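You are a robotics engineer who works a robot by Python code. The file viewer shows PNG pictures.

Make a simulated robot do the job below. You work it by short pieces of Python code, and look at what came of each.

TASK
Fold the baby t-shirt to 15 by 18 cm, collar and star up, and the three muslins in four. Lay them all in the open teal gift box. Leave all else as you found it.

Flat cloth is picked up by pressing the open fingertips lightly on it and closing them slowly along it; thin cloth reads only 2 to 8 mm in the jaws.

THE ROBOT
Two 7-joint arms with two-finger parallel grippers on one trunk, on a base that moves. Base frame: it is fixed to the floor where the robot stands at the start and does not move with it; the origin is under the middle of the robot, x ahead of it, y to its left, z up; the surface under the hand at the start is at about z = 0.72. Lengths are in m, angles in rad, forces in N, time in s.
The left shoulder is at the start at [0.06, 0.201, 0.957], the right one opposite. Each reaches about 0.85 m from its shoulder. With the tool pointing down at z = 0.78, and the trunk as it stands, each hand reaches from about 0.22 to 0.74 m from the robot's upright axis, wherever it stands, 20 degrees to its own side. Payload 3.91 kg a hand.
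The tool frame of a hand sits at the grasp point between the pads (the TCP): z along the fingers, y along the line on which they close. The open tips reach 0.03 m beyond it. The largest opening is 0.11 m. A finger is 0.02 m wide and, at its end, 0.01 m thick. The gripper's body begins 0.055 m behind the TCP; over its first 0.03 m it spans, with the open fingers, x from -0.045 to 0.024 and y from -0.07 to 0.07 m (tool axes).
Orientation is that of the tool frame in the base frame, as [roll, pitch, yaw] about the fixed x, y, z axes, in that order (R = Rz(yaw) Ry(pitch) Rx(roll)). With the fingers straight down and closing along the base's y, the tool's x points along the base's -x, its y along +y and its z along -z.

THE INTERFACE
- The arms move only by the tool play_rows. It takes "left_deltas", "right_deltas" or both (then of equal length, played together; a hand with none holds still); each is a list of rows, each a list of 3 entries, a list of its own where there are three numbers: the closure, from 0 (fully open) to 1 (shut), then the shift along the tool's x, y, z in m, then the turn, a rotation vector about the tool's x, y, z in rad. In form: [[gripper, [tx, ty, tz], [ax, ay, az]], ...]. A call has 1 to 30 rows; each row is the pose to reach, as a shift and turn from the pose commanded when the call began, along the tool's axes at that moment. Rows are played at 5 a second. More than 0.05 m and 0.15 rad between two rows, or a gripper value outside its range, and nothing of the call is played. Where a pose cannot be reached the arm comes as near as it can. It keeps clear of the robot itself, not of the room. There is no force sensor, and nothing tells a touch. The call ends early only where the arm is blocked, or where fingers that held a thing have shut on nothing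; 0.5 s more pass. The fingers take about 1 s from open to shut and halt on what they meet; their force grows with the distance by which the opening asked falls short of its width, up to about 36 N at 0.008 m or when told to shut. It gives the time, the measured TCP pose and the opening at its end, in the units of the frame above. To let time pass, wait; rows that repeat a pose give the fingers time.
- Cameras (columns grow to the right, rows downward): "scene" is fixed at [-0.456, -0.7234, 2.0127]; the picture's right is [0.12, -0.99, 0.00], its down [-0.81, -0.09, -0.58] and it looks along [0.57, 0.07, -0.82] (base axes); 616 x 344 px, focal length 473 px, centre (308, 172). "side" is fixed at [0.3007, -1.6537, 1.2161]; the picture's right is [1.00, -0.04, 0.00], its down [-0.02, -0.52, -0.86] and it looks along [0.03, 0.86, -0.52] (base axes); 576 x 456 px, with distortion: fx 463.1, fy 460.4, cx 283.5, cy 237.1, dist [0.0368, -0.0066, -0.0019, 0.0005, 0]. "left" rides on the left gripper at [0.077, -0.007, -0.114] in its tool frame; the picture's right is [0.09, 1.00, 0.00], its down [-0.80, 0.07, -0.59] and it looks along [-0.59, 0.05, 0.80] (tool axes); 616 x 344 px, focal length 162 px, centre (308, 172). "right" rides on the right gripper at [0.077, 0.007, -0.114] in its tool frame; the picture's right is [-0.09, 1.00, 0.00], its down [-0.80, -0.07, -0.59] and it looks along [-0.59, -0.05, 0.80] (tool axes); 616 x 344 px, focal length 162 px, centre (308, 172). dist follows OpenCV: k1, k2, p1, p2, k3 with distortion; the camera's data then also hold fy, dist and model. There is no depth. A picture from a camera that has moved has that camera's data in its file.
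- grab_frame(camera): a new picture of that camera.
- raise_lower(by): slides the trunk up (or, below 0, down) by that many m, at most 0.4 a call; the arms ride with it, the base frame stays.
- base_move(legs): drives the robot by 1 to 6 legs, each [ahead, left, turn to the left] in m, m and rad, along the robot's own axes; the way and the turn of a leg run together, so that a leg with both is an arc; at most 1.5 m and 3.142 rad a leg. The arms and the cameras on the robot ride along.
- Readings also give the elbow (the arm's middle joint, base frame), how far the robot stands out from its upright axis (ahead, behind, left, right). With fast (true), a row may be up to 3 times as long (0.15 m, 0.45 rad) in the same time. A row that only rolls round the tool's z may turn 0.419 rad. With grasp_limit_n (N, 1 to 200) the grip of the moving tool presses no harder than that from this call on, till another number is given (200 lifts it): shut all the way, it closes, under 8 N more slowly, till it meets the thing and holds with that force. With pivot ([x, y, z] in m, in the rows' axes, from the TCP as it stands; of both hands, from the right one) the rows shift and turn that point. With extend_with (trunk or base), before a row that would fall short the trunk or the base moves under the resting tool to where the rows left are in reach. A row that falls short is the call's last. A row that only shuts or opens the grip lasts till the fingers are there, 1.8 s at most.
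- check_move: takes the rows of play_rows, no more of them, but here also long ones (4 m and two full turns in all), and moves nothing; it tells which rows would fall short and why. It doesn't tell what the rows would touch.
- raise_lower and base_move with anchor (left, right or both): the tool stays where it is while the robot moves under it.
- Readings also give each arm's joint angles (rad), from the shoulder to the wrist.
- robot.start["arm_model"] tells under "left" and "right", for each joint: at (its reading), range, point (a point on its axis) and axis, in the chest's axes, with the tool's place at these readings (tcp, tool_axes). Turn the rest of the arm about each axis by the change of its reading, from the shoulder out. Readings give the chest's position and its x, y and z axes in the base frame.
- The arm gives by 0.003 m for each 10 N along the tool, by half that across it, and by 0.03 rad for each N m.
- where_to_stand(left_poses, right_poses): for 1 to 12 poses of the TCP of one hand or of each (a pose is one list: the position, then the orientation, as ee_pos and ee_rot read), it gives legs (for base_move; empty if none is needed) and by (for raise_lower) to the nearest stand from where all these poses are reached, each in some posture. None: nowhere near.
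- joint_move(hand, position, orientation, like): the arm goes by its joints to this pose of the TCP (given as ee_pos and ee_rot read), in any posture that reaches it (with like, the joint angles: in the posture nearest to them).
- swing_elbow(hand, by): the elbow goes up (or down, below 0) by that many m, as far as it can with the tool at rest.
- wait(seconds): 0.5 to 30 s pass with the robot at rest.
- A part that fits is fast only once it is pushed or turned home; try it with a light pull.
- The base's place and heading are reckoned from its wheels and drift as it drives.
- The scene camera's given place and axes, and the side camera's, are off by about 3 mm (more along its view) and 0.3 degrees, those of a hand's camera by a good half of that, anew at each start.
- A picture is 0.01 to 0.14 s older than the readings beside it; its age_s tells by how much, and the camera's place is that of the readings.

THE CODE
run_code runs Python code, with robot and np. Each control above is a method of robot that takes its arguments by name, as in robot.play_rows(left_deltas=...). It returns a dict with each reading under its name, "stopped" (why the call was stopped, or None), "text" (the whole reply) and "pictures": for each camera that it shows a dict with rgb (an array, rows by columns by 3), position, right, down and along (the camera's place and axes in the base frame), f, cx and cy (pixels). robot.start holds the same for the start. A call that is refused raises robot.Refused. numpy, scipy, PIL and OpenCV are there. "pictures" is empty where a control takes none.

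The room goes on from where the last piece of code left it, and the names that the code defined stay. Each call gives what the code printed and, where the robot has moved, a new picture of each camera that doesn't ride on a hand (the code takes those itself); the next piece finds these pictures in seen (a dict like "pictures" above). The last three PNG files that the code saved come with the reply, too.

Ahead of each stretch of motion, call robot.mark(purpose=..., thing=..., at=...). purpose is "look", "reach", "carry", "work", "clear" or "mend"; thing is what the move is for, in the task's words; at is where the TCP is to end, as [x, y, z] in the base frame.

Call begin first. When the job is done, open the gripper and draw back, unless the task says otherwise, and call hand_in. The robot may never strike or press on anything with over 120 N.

Request:
begin()

```text
The code runs in /workdir/runs/start0.
time: 0.0
left_ee_pos: [0.5125, 0.0374, 0.8697]
left_ee_rot: [3.142, -0.002, -3.142]
left_grip_width: 0.11
left_joint angles: [-0.436, 0.784, -0.047, 1.419, -0.323, 1.101, 0.571]
left_elbow: [0.276, 0.189, 1.217]
right_ee_pos: [0.4852, -0.3744, 0.8649]
right_ee_rot: [3.14, 0.0, 3.14]
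right_grip_width: 0.11
right_joint angles: [0.188, 0.489, -0.134, 1.524, -0.312, 1.045, -0.155]
right_elbow: [0.216, -0.332, 1.227]
trunk travel left (down, up): [-0.401, 0.189]
robot x, y, heading: [0.0028, -0.0005, -0.002]
stands out: [0.57, 0.29, 0.29, 0.44]
chest position: [0.0021, -0.0008, 0.9569]
chest axes: [[1.0, 0.0, -0.0022], [0.0, 1.0, 0.0008], [0.0022, -0.0008, 1.0]]
at 0 s; pictures: scene, side
```

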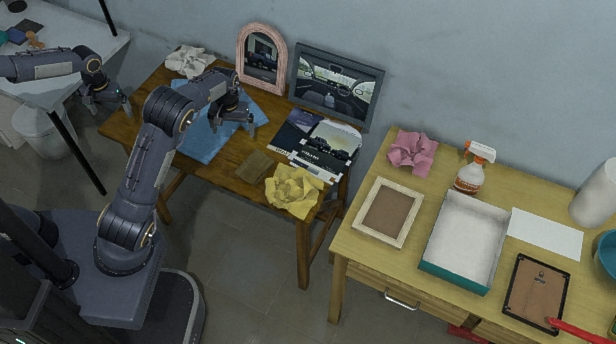

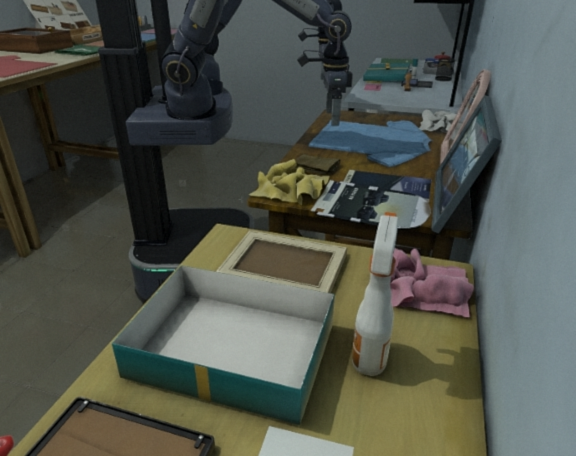

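```python
from PIL import Image
import cv2, json
print(robot.start.keys())
print(robot.start['arm_model'])
def save(p,name,s=2):
    im=Image.fromarray(p['rgb']); im=im.resize((int(im.width*s),int(im.height*s)),Image.LANCZOS); im.save(name)
P={}
for c in ['scene','side','left','right']:
    r=robot.grab_frame(camera=c)
    P[c]=r['pictures'][c]
    print(c,{k:v for k,v in P[c].items() if k!='rgb'})
save(P['scene'],'scene.png',3);save(P['left'],'left.png',2.5);save(P['right'],'right.png',2.5)
```

```text
dict_keys(['stopped', 'text', 'time', 'left_ee_pos', 'left_ee_rot', 'left_grip_width', 'left_joint angles', 'left_elbow', 'right_ee_pos', 'right_ee_rot', 'right_grip_width', 'right_joint angles', 'right_elbow', 'trunk travel left (down, up)', 'robot x, y, heading', 'stands out', 'chest position', 'chest axes', 'pictures', 'arm_model'])
{'left': {'at': [-0.43686, 0.78313, -0.04782, 1.41843, -0.32341, 1.10183, 0.57107], 'range': [[-2.25147, 2.25147], [-1.46608, 2.05949], [-2.56563, 2.56563], [0.03491, 2.6529], [-2.86234, 2.86234], [-2.00713, 2.00713], [-3.00197, 3.00197]], 'point': [[0.0582, 0.1469, -0.1509], [0.0579, 0.2022, 0.0002], [0.1225, 0.1985, 0.0782], [0.2734, 0.1897, 0.2603], [0.3485, 0.1415, 0.2155], [0.508, 0.0391, 0.1202], [0.5082, 0.039, 0.0502]], 'axis': [[-0.0021, 0.3437, 0.9391], [0.4238, 0.8509, -0.3105], [-0.6376, 0.0368, -0.7695], [0.3926, 0.8749, -0.2834], [-0.7519, 0.4828, 0.4489], [0.5406, 0.8413, 0.0006], [-0.0033, 0.0013, 1.0]], 'slides': [False, False, False, False, False, False, False], 'tcp': [0.5086, 0.0388, -0.0848], 'tool_axes': [[-1.0, 0.0, -0.0033], [0.0, 1.0, -0.0013], [0.0033, -0.0013, -1.0]]}, 'right': {'at': [0.18797, 0.48852, -0.13369, 1.52332, -0.31294, 1.04598, -0.15568], 'range': [[-2.25147, 2.25147], [-1.46608, 2.05949], [-2.56563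, 2.56563], [0.03491, 2.6529], [-2.86234, 2.86234], [-2.00713, 2.00713], [-3.00197, 3.00197]], 'point': [[0.0582, -0.1456, -0.1507], [0.0579, -0.2006, 0.0005], [0.1045, -0.2396, 0.0817], [0.2131, -0.3306, 0.2712], [0.2987, -0.3441, 0.2215], [0.4805, -0.3729, 0.116], [0.4808, -0.3729, 0.046]], 'axis': [[0.0021, 0.3421, -0.9397], [0.1861, 0.9231, 0.3365], [0.4593, -0.3845, 0.8007], [0.3002, 0.9156, 0.2675], [0.8569, -0.1356, -0.4974], [0.1566, 0.9877, 0.0004], [0.0042, -0.0003, -1.0]], 'slides': [False, False, False, False, False, False, False], 'tcp': [0.4813, -0.373, -0.089], 'tool_axes': [[-1.0, 0.0015, -0.0042], [0.0015, 1.0, -0.0003], [0.0042, -0.0003, -1.0]]}}
scene {'position': array([-0.456 , -0.7234,  2.0127]), 'right': array([ 0.1159, -0.9933,  0.    ]), 'down': array([-0.8112, -0.0947, -0.5771]), 'along': array([ 0.5732,  0.0669, -0.8167]), 'f': 472.6, 'cx': 308.0, 'cy': 172.0, 'age_s': 0.053}
side {'position': array([ 0.3007, -1.6537,  1.2161]), 'right': array([ 0.9993, -0.0386,  0.    ]), 'down': array([-0.0199, -0.5154, -0.8567]), 'along': array([ 0.0331,  0.8561, -0.5158]), 'f': 463.1, 'cx': 283.5, 'cy': 237.1, 'fy': 460.4, 'dist': array([ 0.0368, -0.0066, -0.0019,  0.0005,  0.    ]), 'model': 'radial', 'age_s': 0.039}
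left {'position': array([0.4344, 0.0302, 0.9841]), 'right': array([-0.0864,  0.9962,  0.001 ]), 'down': array([0.8023, 0.069 , 0.593 ]), 'along': array([ 0.5908,  0.052 , -0.8052]), 'f': 162.4, 'cx': 308.0, 'cy': 172.0, 'age_s': 0.052}
right {'position': array([ 0.4082, -0.3672,  0.9793]), 'right': array([0.0911, 0.9959, 0.0019]), 'down': array([ 0.8015, -0.0744,  0.5935]), 'along': array([ 0.5912, -0.0525, -0.8048]), 'f': 162.4, 'cx': 308.0, 'cy': 172.0, 'age_s': 0.056}
at 0 s; pictures: scene.png, left.png, right.png
```

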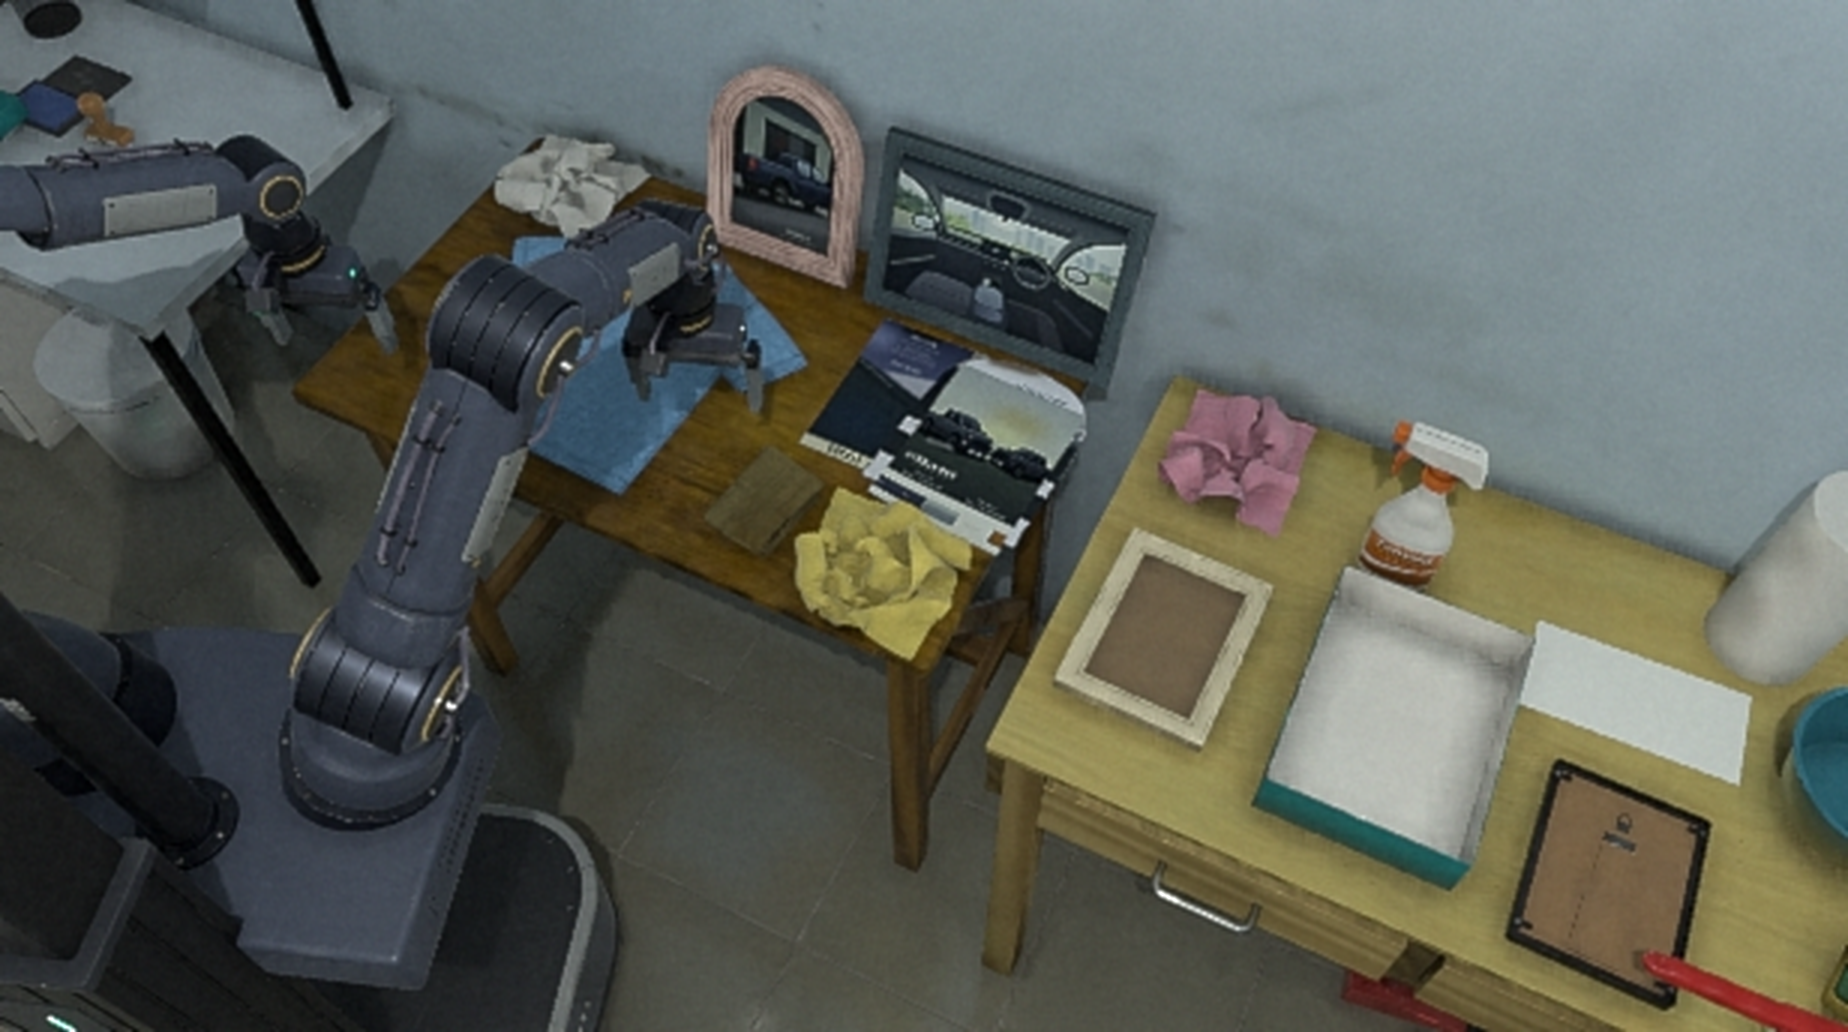

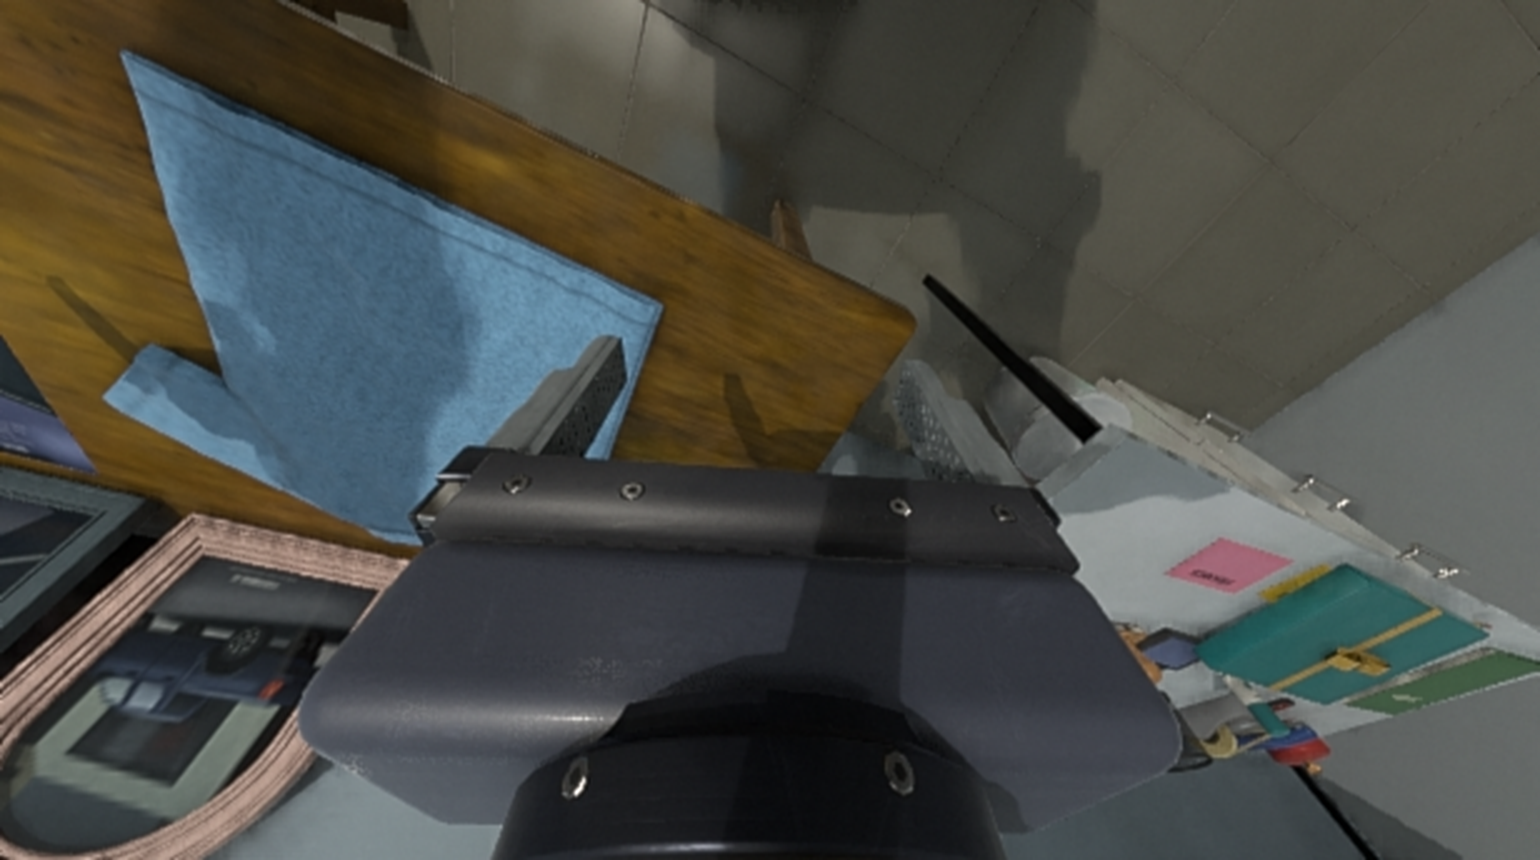

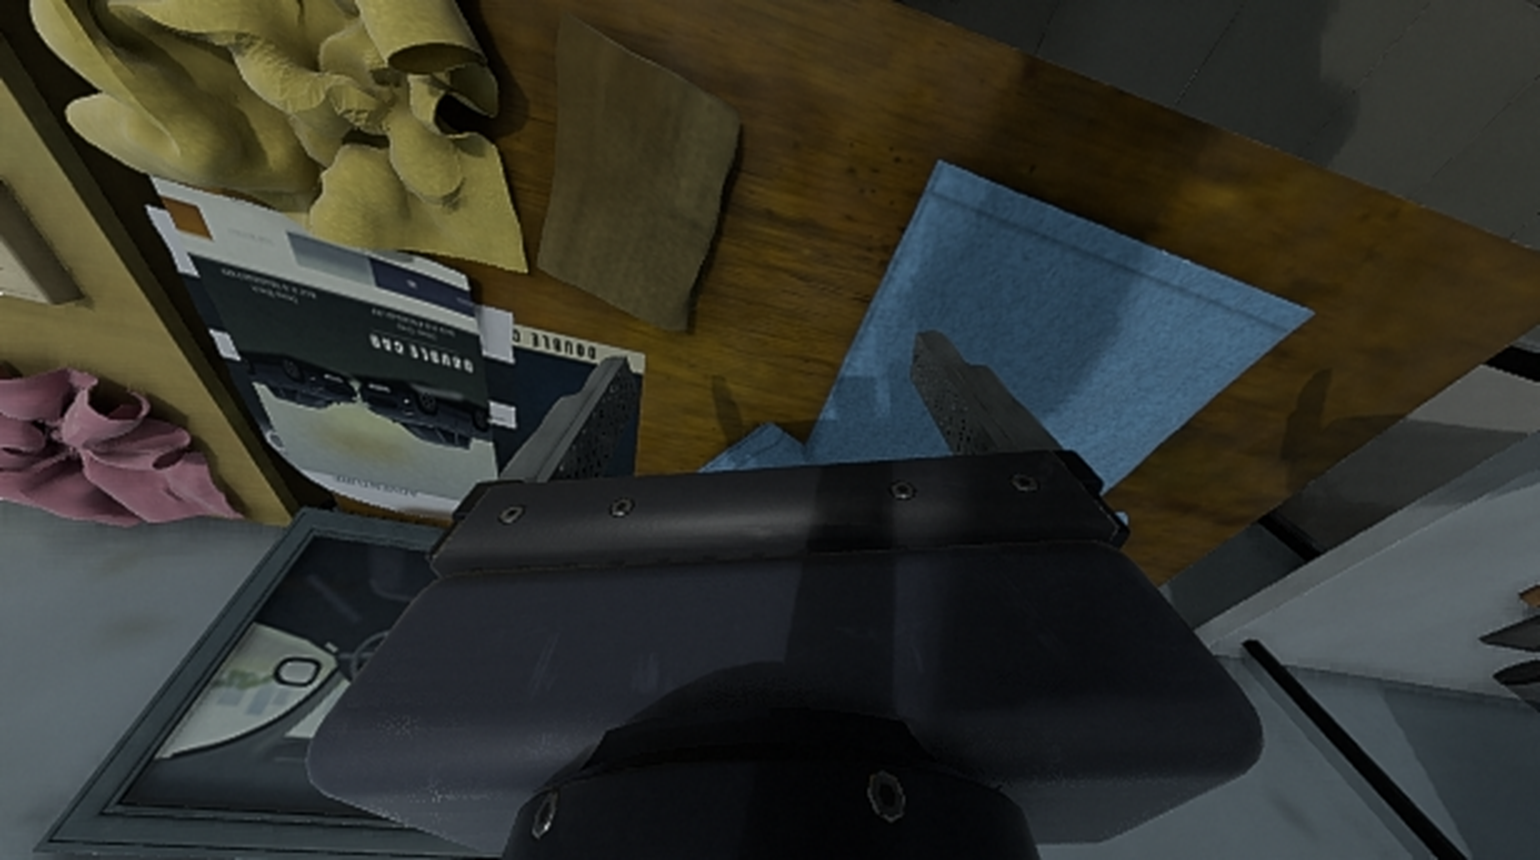

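```python
def crop(p,box,name,s=5):
    im=Image.fromarray(p['rgb']).crop(box); im=im.resize((int(im.width*s),int(im.height*s)),Image.BICUBIC); im.save(name)
save(P['side'],'side.png',3)
crop(P['side'],(0,0,200,130),'c1.png',7)
crop(P['side'],(280,30,520,240),'c2.png',6)
```

```text
at 0 s; pictures: side.png, c1.png, c2.png
```

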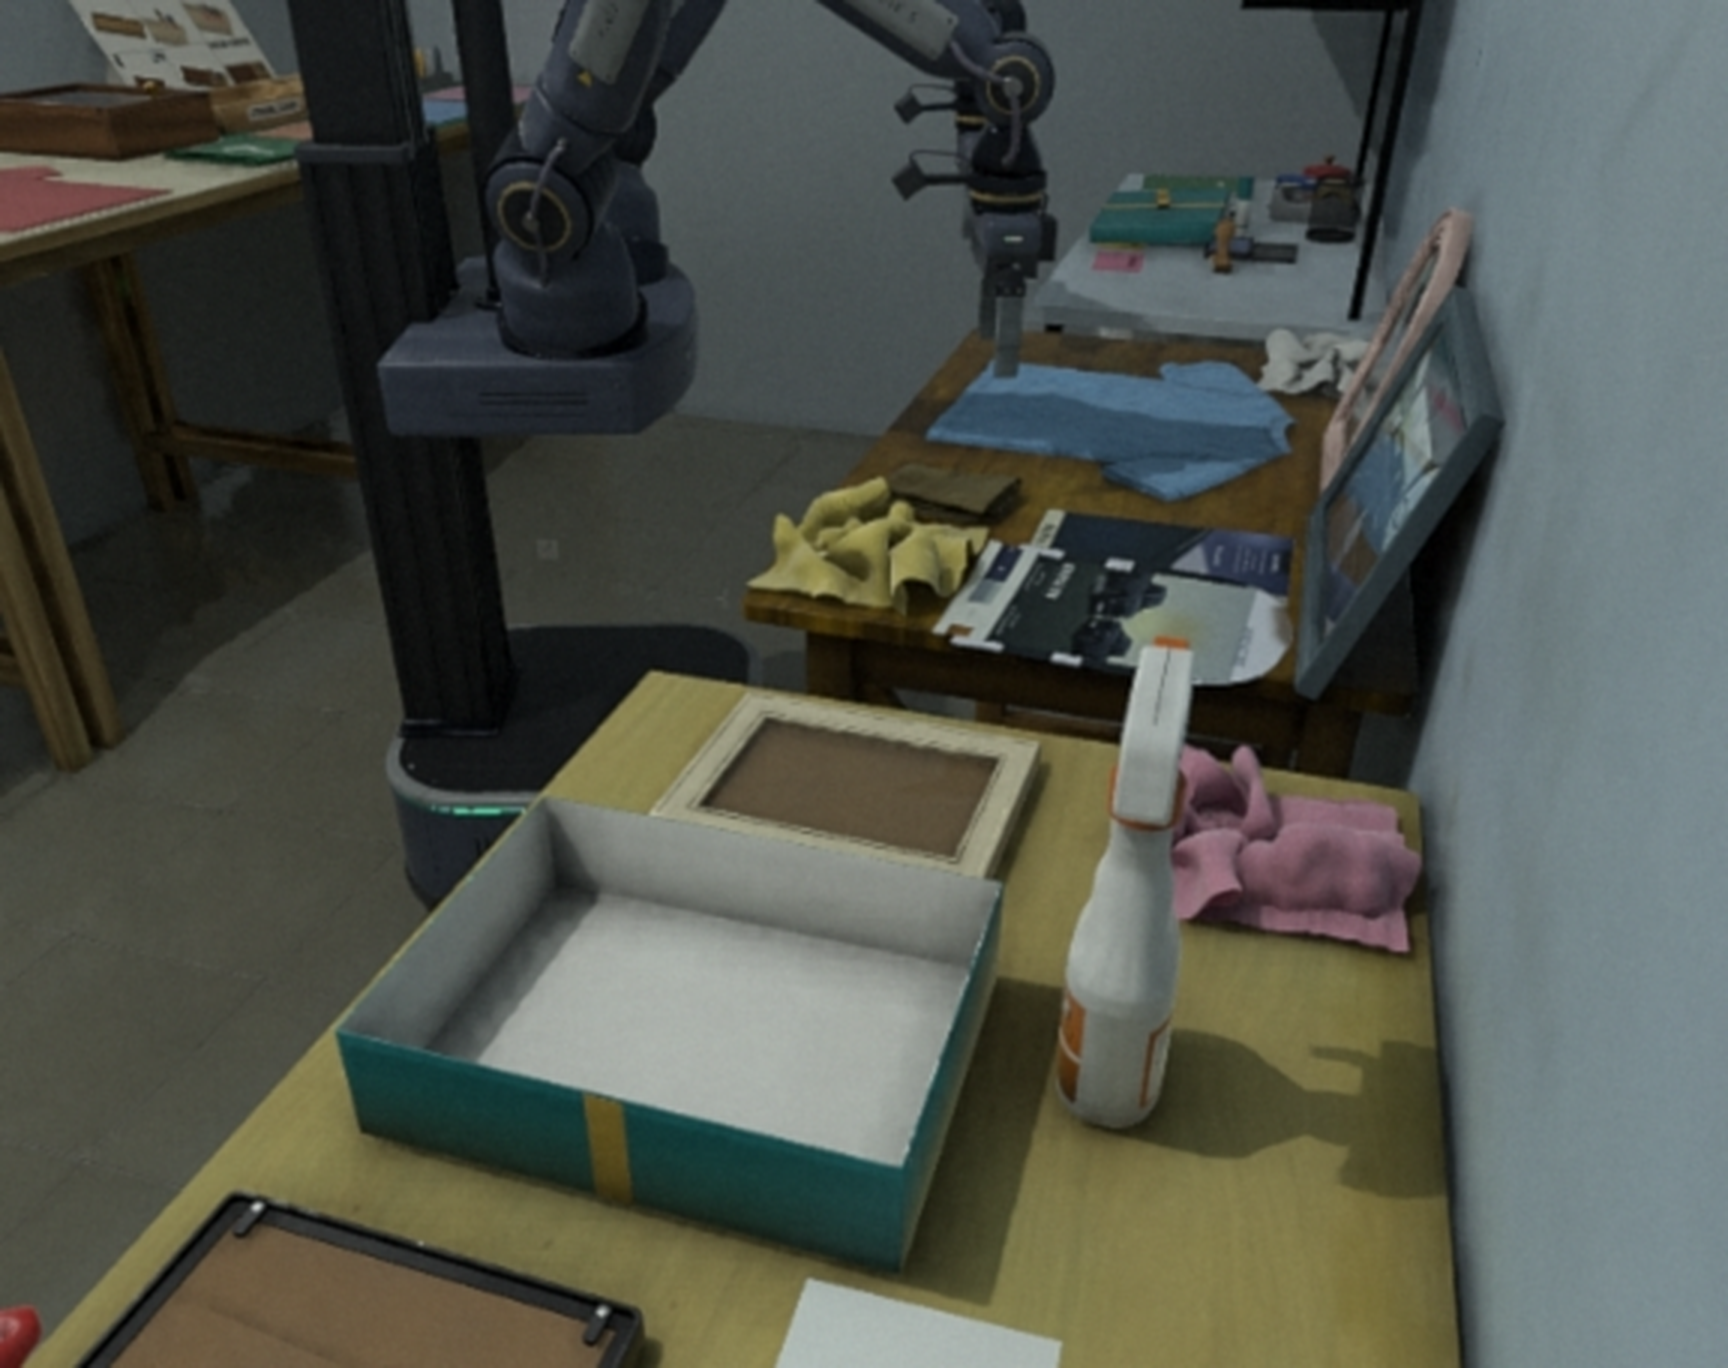

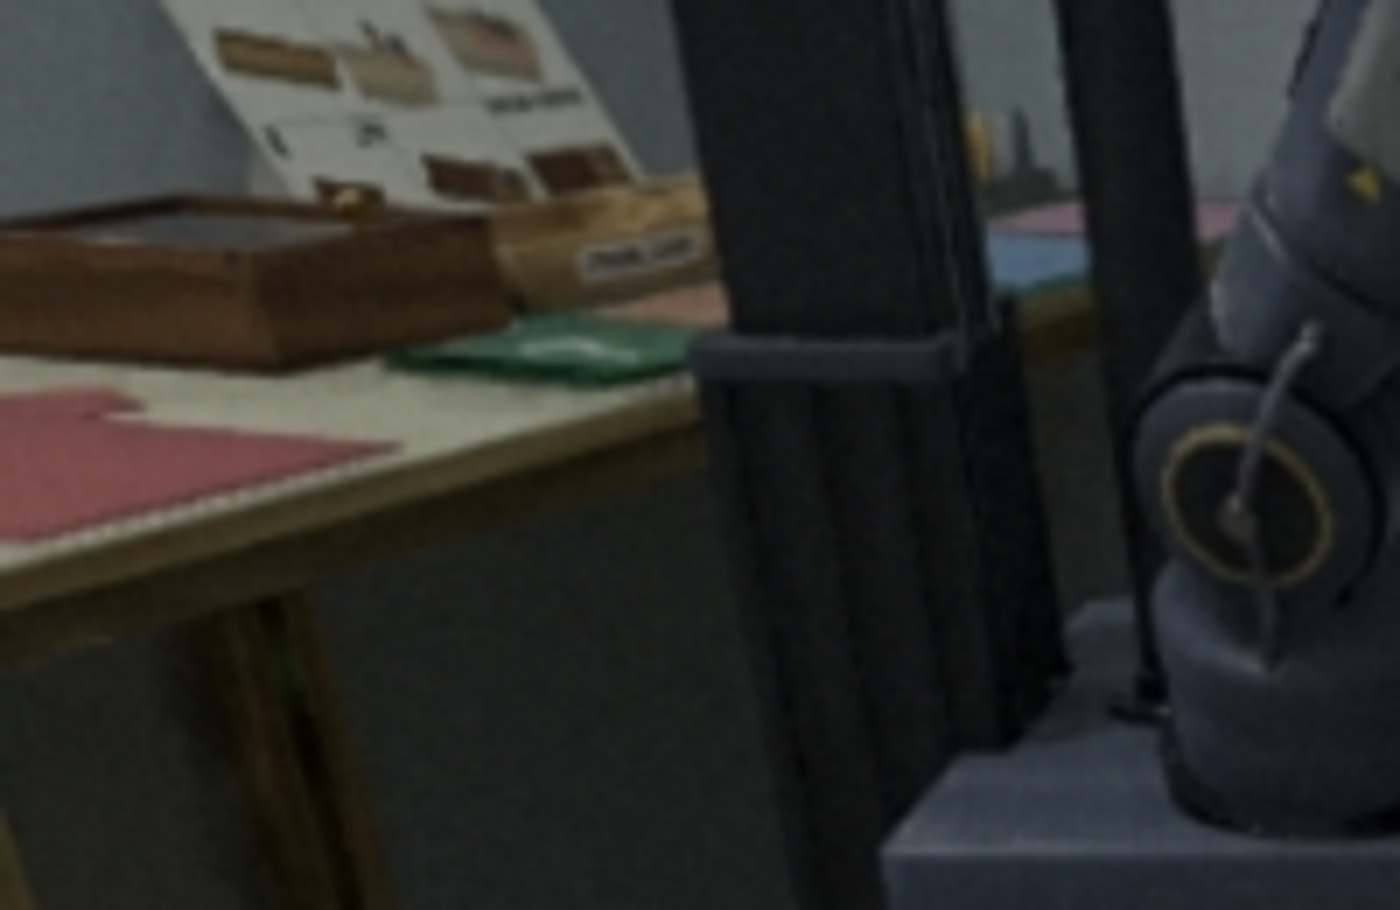

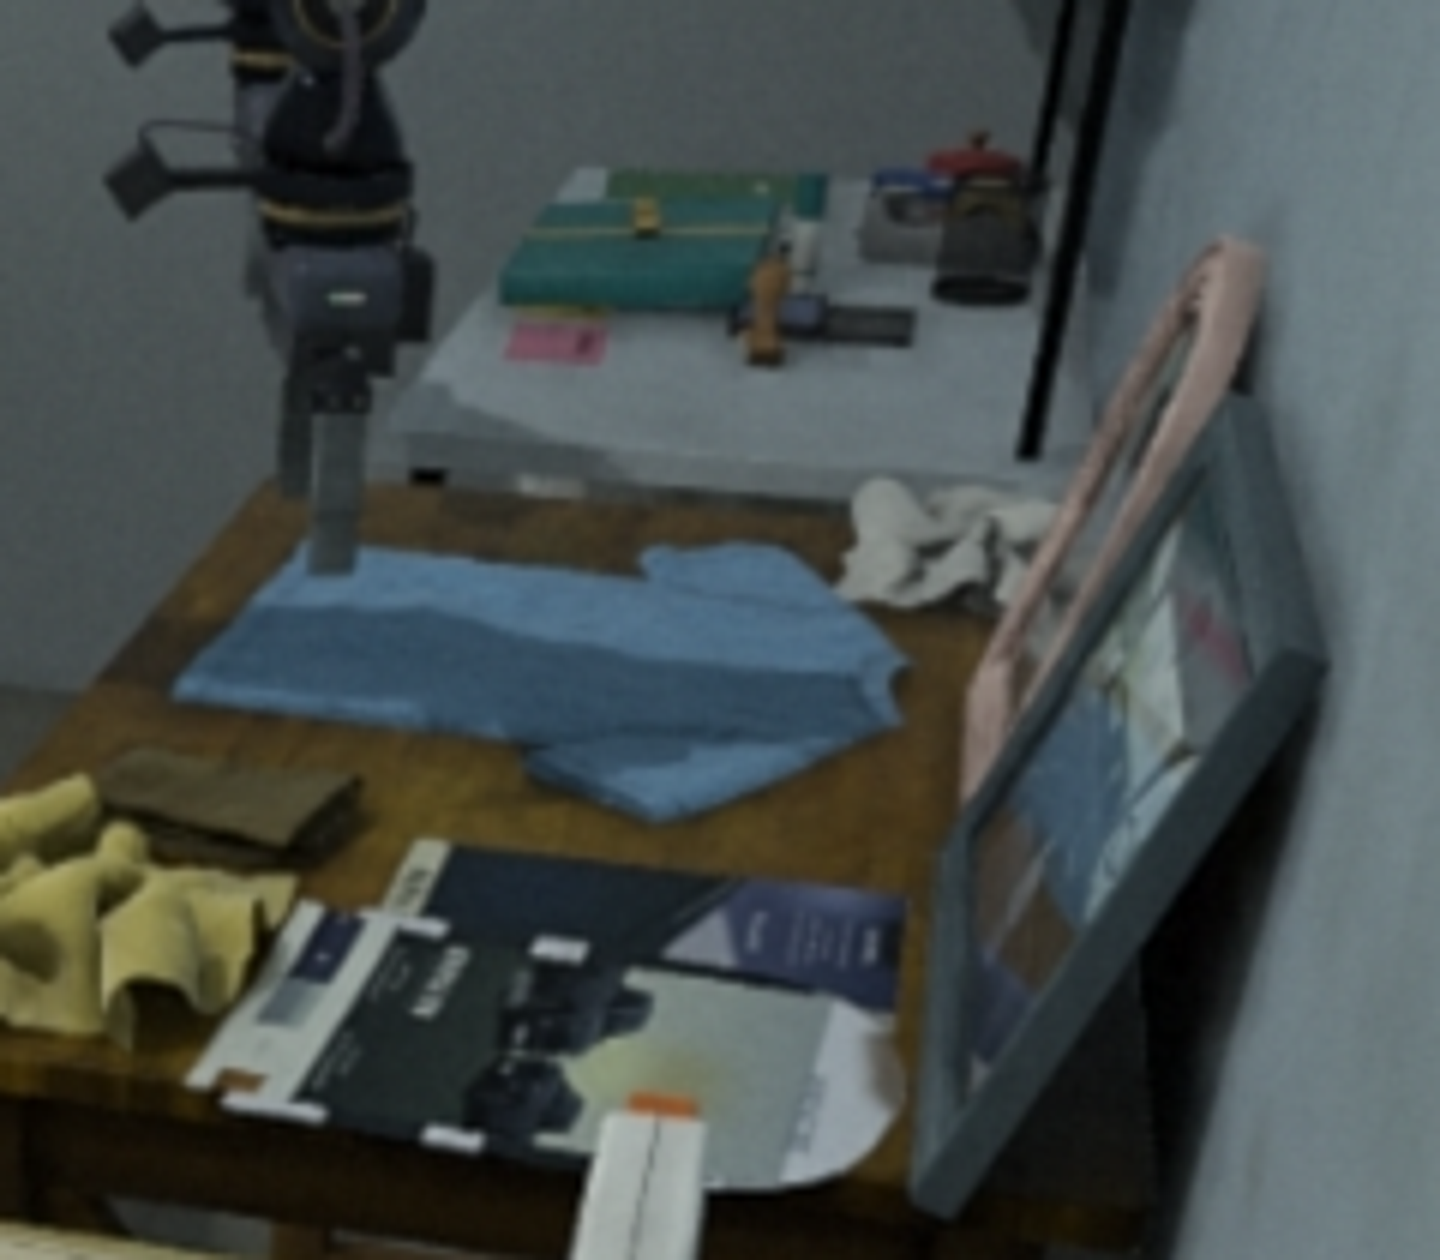

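```python
from scipy.spatial.transform import Rotation as Rot
from PIL import ImageDraw
def proj(p,X):
    X=np.asarray(X,float); d=X-p['position']
    x=d@p['right']; y=d@p['down']; z=d@p['along']
    z=np.where(z<1e-3,np.nan,z)
    x=x/z;y=y/z
    if 'dist' in p:
        k1,k2,p1,p2,k3=p['dist']; r2=x*x+y*y; k=1+k1*r2+k2*r2*r2+k3*r2**3
        x,y=x*k+2*p1*x*y+p2*(r2+2*x*x), y*k+p1*(r2+2*y*y)+2*p2*x*y
    return np.stack([p['cx']+p['f']*x,p['cy']+p.get('fy',p['f'])*y],-1)
def ray(p,u,v):
    x=(u-p['cx'])/p['f']; y=(v-p['cy'])/p.get('fy',p['f'])
    if 'dist' in p:
        x,y=cv2.undistortPoints(np.array([[[x,y]]],float),np.eye(3),np.array(p['dist']))[0,0]
    d=p['along']+x*p['right']+y*p['down']; return d/np.linalg.norm(d)
def onz(p,u,v,z):
    d=ray(p,u,v); return p['position']+d*(z-p['position'][2])/d[2]
def tri(*obs):
    A=np.zeros((3,3));b=np.zeros(3)
    for p,u,v in obs:
        d=ray(p,u,v);M=np.eye(3)-np.outer(d,d);A+=M;b+=M@p['position']
    X=np.linalg.solve(A,b)
    return X,[np.round(proj(p,X)-[u,v],1) for p,u,v in obs]
def ortho(p,z,c,ang,rng,res=0.001,name=None,grid=0.05,gain=1.0):
    # local frame: a (ahead) up in picture, b (left) to the left. rng=(a0,a1,b0,b1)
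    a0,a1,b0,b1=rng
    A=np.arange(a1,a0,-res);B=np.arange(b1,b0,-res)
    aa,bb=np.meshgrid(A,B,indexing='ij')
    ca,sa=np.cos(ang),np.sin(ang)
    X=np.stack([c[0]+aa*ca-bb*sa,c[1]+aa*sa+bb*ca,np.full_like(aa,z)],-1)
    uv=np.nan_to_num(proj(p,X),nan=-100).astype(np.float32)-0.5
    im=cv2.remap(p['rgb'],uv[...,0],uv[...,1],cv2.INTER_CUBIC)
    im=np.clip(im.astype(float)*gain,0,255).astype(np.uint8)
    I=Image.fromarray(im)
    if grid:
        D=ImageDraw.Draw(I,'RGBA')
        for a in np.arange(np.ceil(a0/grid),np.floor(a1/grid)+1)*grid:
            y=(a1-a)/res; D.line([(0,y),(I.width,y)],fill=(255,255,255,60)); D.text((2,y-10),'%.2f'%a,fill=(255,255,0,255))
        for b in np.arange(np.ceil(b0/grid),np.floor(b1/grid)+1)*grid:
            x=(b1-b)/res; D.line([(x,0),(x,I.height)],fill=(255,255,255,60)); D.text((x+2,2),'%.2f'%b,fill=(0,255,255,255))
    if name: I.save(name)
    return I
ortho(P['scene'],0.72,(0,0),0,(-0.2,1.1,-1.9,0.6),0.0015,'o1.png',0.1)
ortho(P['left'],0.72,(0,0),0,(0.3,0.95,-0.7,0.3),0.001,'o2.png')
ortho(P['side'],0.72,(0,0),0,(0.3,0.95,-0.7,0.3),0.001,'o3.png')
# hem corners
print(tri((P['left'],122/2.5,50/2.5),(P['right'],939/2.5,159/2.5),(P['scene'],622/3,492/3),(P['side'],927/3,437/3)))
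print(tri((P['left'],663/2.5,305/2.5),(P['right'],1314/2.5,314/2.5)))
print(tri((P['left'],104/2.5,398/2.5),(P['scene'],808/3,364/3),(P['side'],1165/3,501/3)))
```

```text
(array([ 0.4326264 , -0.27866512,  0.72276197]), [array([0.6, 2.7]), array([-0.1,  3.8]), array([0.1, 2.5]), array([-0. , -1.4])])
(array([ 0.53159829, -0.030301  ,  0.72748532]), [array([-0.1,  1.2]), array([ 0.4, -1.2])])
(array([ 0.64285285, -0.45628448,  0.72301312]), [array([1.3, 1.7]), array([0.3, 2.8]), array([ 1.7, -2.1])])
at 0 s; pictures: o1.png, o2.png, o3.png
```

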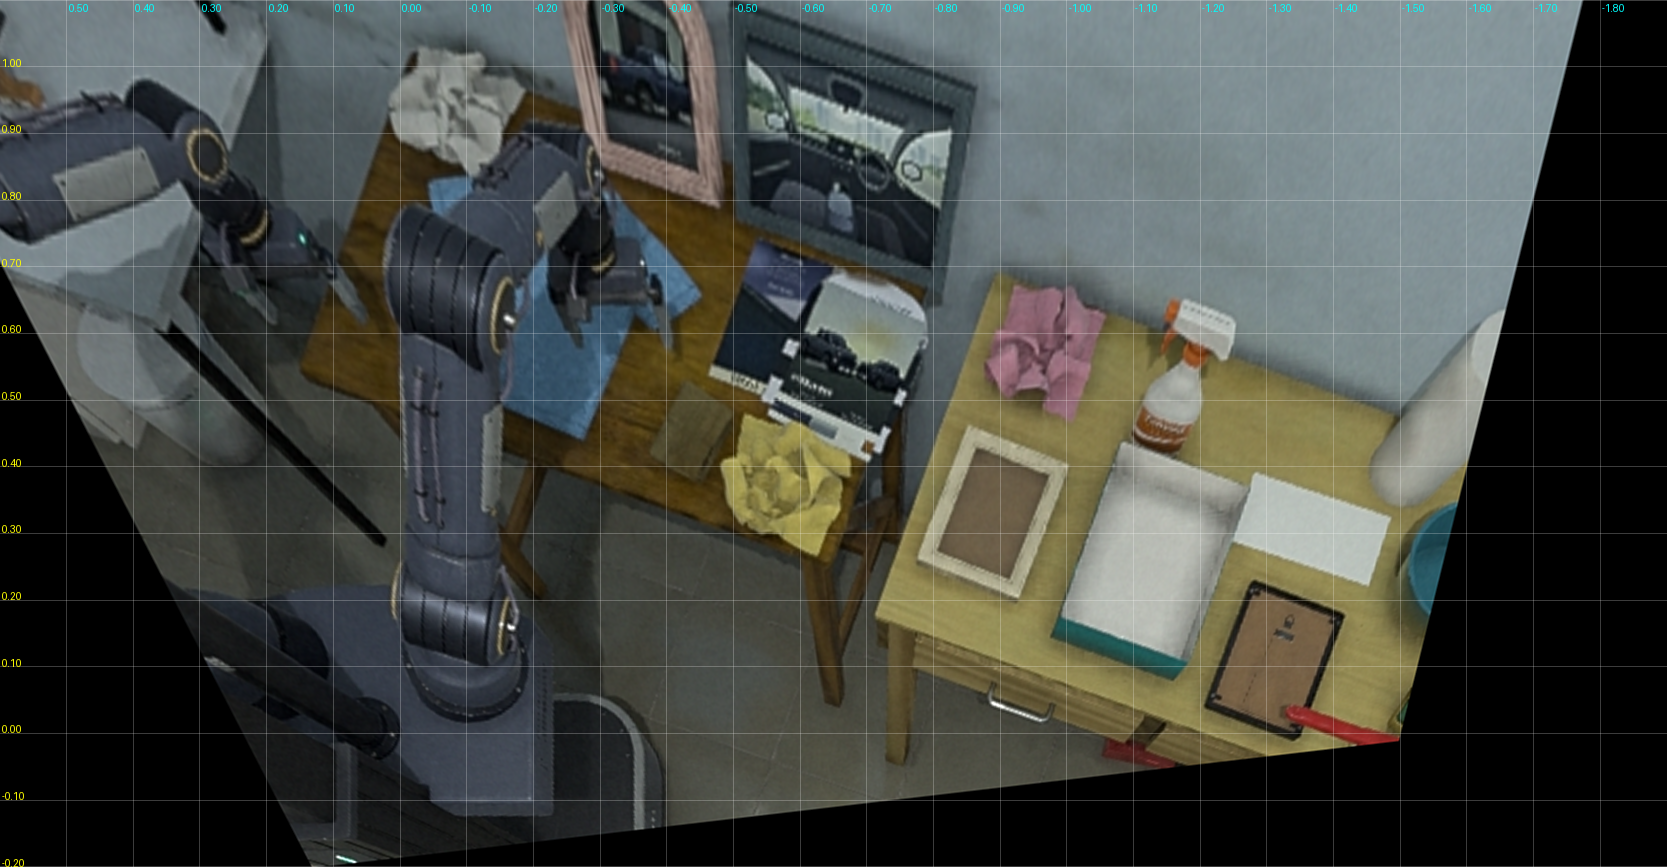

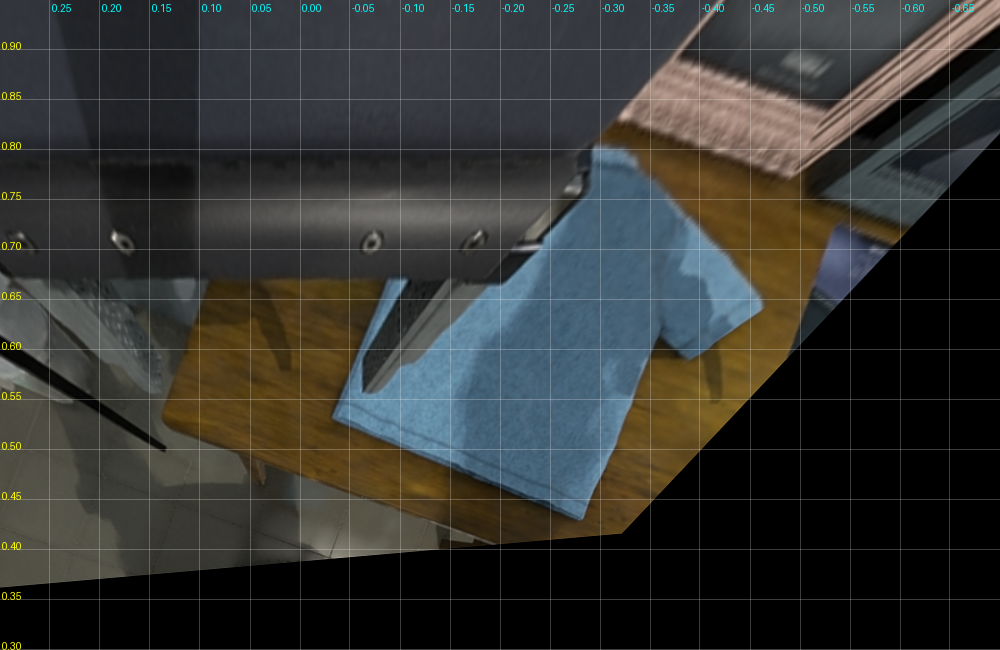

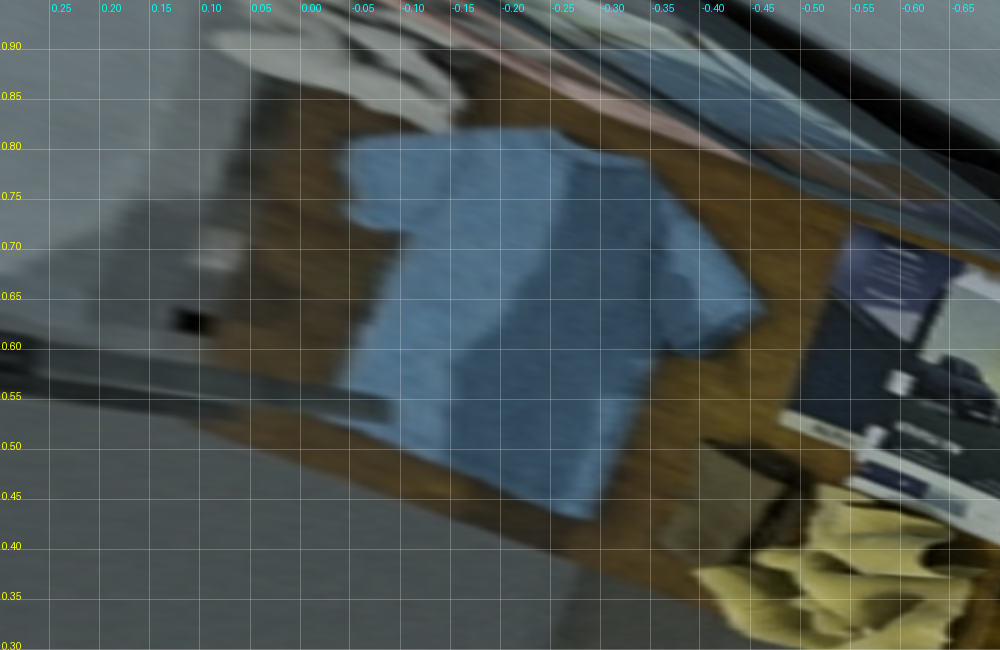

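```python
H=np.array([0.482,-0.155]); ang=np.radians(-21.8)
ims=[ortho(P[c],0.724,H,ang,(-0.1,0.45,-0.32,0.32),0.001,None,gain=1.3) for c in ['left','right','side','scene']]
def tile(ims,n,name):
    w=max(i.width for i in ims);h=max(i.height for i in ims)
    T=Image.new('RGB',(w*n,h*((len(ims)+n-1)//n)))
    for k,i in enumerate(ims): T.paste(i,((k%n)*w,(k//n)*h))
    T.save(name)
tile(ims,2,'t.png')
# box rim corners
for sc,sd in [((1346,567),(1003,880)),((1535,638),(905,1167)),((1468,868),(337,1031)),((1263,778),(542,796))]:
    print(tri((P['scene'],sc[0]/3,sc[1]/3),(P['side'],sd[0]/3,sd[1]/3)))
print('bottom',tri((P['scene'],1452/3,888/3),(P['side'],361/3,1133/3)))
print('ytable corner',tri((P['scene'],988/3,745/3),(P['side'],651/3,672/3)))
print('btable corner',tri((P['scene'],925/3,668/3),(P['side'],745/3,595/3)))
for z in (0.75,0.85,0.9,0.95):
    print(z,[np.round(onz(P['side'],u/7,v/7,z),2) for u,v in [(0,580),(690,380),(400,445),(660,305),(1040,260),(1100,220)]])
```

```text
(array([ 0.40639761, -1.07102774,  0.75975104]), [array([0.1, 0.8]), array([ 1.4, -1. ])])
(array([ 0.34127072, -1.25865905,  0.75865434]), [array([0.4, 1.1]), array([ 2.3, -1.6])])
(array([ 0.08523607, -1.16706277,  0.75671217]), [array([0.8, 1.3]), array([ 2.6, -1.5])])
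(array([ 0.15159732, -0.98029297,  0.75944365]), [array([0.6, 1.5]), array([ 2.3, -1.4])])
bottom (array([ 0.08817784, -1.17200501,  0.69576728]), [array([1.1, 1.7]), array([ 3.5, -2.1])])
ytable corner (array([ 0.18766785, -0.71531888,  0.69286172]), [array([0.4, 1.6]), array([ 1.9, -1.2])])
btable corner (array([ 0.2567791 , -0.64170002,  0.72000488]), [array([0.1, 0.8]), array([ 0.9, -0.6])])
0.75 [array([-0.82,  0.43,  0.75]), array([-0.61,  1.12,  0.75]), array([-0.74,  0.86,  0.75]), array([-0.75,  1.49,  0.75]), array([-0.48,  1.77,  0.75]), array([-0.47,  2.05,  0.75])]
0.85 [array([-0.58, -0.01,  0.85]), array([-0.42,  0.53,  0.85]), array([-0.52,  0.32,  0.85]), array([-0.52,  0.82,  0.85]), array([-0.31,  1.04,  0.85]), array([-0.31,  1.26,  0.85])]
0.9 [array([-0.46, -0.24,  0.9 ]), array([-0.32,  0.23,  0.9 ]), array([-0.4 ,  0.05,  0.9 ]), array([-0.41,  0.48,  0.9 ]), array([-0.23,  0.67,  0.9 ]), array([-0.22,  0.86,  0.9 ])]
0.95 [array([-0.34, -0.46,  0.95]), array([-0.22, -0.07,  0.95]), array([-0.29, -0.22,  0.95]), array([-0.3 ,  0.14,  0.95]), array([-0.14,  0.3 ,  0.95]), array([-0.14,  0.46,  0.95])]
at 0 s; pictures: t.png
```

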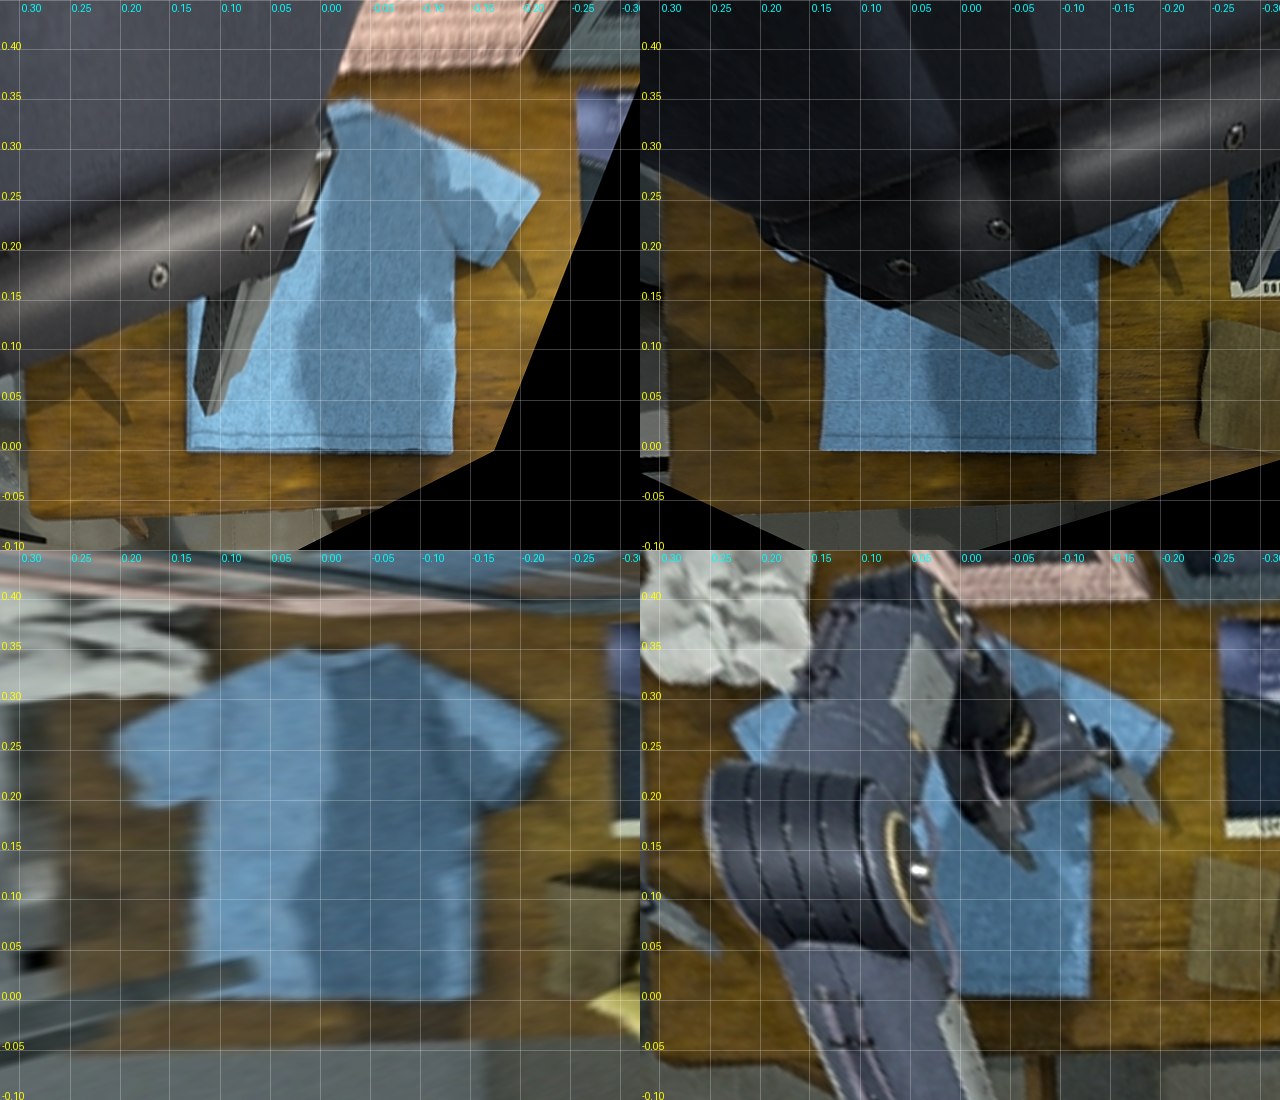

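```python
def RofE(e): return Rot.from_euler('xyz',e).as_matrix()
def EofR(R): return Rot.from_matrix(R).as_euler('xyz')
last=robot.grab_frame(camera='left')
def overlay(p,pts,box,s=8,col=(255,0,0),gain=1.5):
    im=Image.fromarray(np.clip(p['rgb']*gain,0,255).astype(np.uint8)).crop(box); im=im.resize((im.width*s,im.height*s),Image.BICUBIC)
    D=ImageDraw.Draw(im)
    for X in pts:
        u,v=proj(p,X); x=(u-box[0])*s;y=(v-box[1])*s
        if np.isfinite(x): D.ellipse([x-2,y-2,x+2,y+2],fill=col)
    return im
ims=[]
for h in ['left','right']:
    p0=np.array(last[h+'_ee_pos']);R=RofE(last[h+'_ee_rot'])
    pts=[p0+R@np.array([x,s*y,0.03]) for x in(-0.01,0.01) for s in(-1,1) for y in (0.055,0.065)]
    print(h,np.round([proj(P[h],X) for X in pts],1).tolist())
    ims.append(overlay(P[h],pts,(210,120,410,195),7,gain=1.8))
tile(ims,1,'t.png')
print(last['text'])
```

```text
Traceback (most recent call last):
  File "code5", line 14, in <module>
    p0=np.array(last[h+'_ee_pos']);R=RofE(last[h+'_ee_rot'])
                ~~~~^^^^^^^^^^^^^
KeyError: 'left_ee_pos'
at 0 s; pictures: none, as the robot has not moved
```

```python
print({k:v for k,v in last.items() if k!='pictures'})
last=robot.start
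ims=[]
for h in ['left','right']:
    p0=np.array(last[h+'_ee_pos']);R=RofE(last[h+'_ee_rot'])
    pts=[p0+R@np.array([x,s*y,0.03]) for x in(-0.01,0.01) for s in(-1,1) for y in (0.055,0.065)]
    print(h,np.round([proj(P[h],X) for X in pts],1).tolist())
    ims.append(overlay(P[h],pts,(210,120,410,195),7,gain=1.8))
tile(ims,1,'t.png')
```

```text
{'stopped': None, 'text': 'taken', 'taken': ''}
left [[253.7, 154.1], [243.8, 153.3], [359.3, 161.9], [368.5, 162.5], [251.4, 135.8], [240.7, 134.9], [364.9, 144.8], [374.8, 145.6]]
right [[256.4, 161.1], [247.2, 161.8], [362.4, 152.9], [372.4, 152.1], [250.8, 143.9], [240.8, 144.8], [364.7, 134.5], [375.5, 133.6]]
at 0 s; pictures: t.png
```

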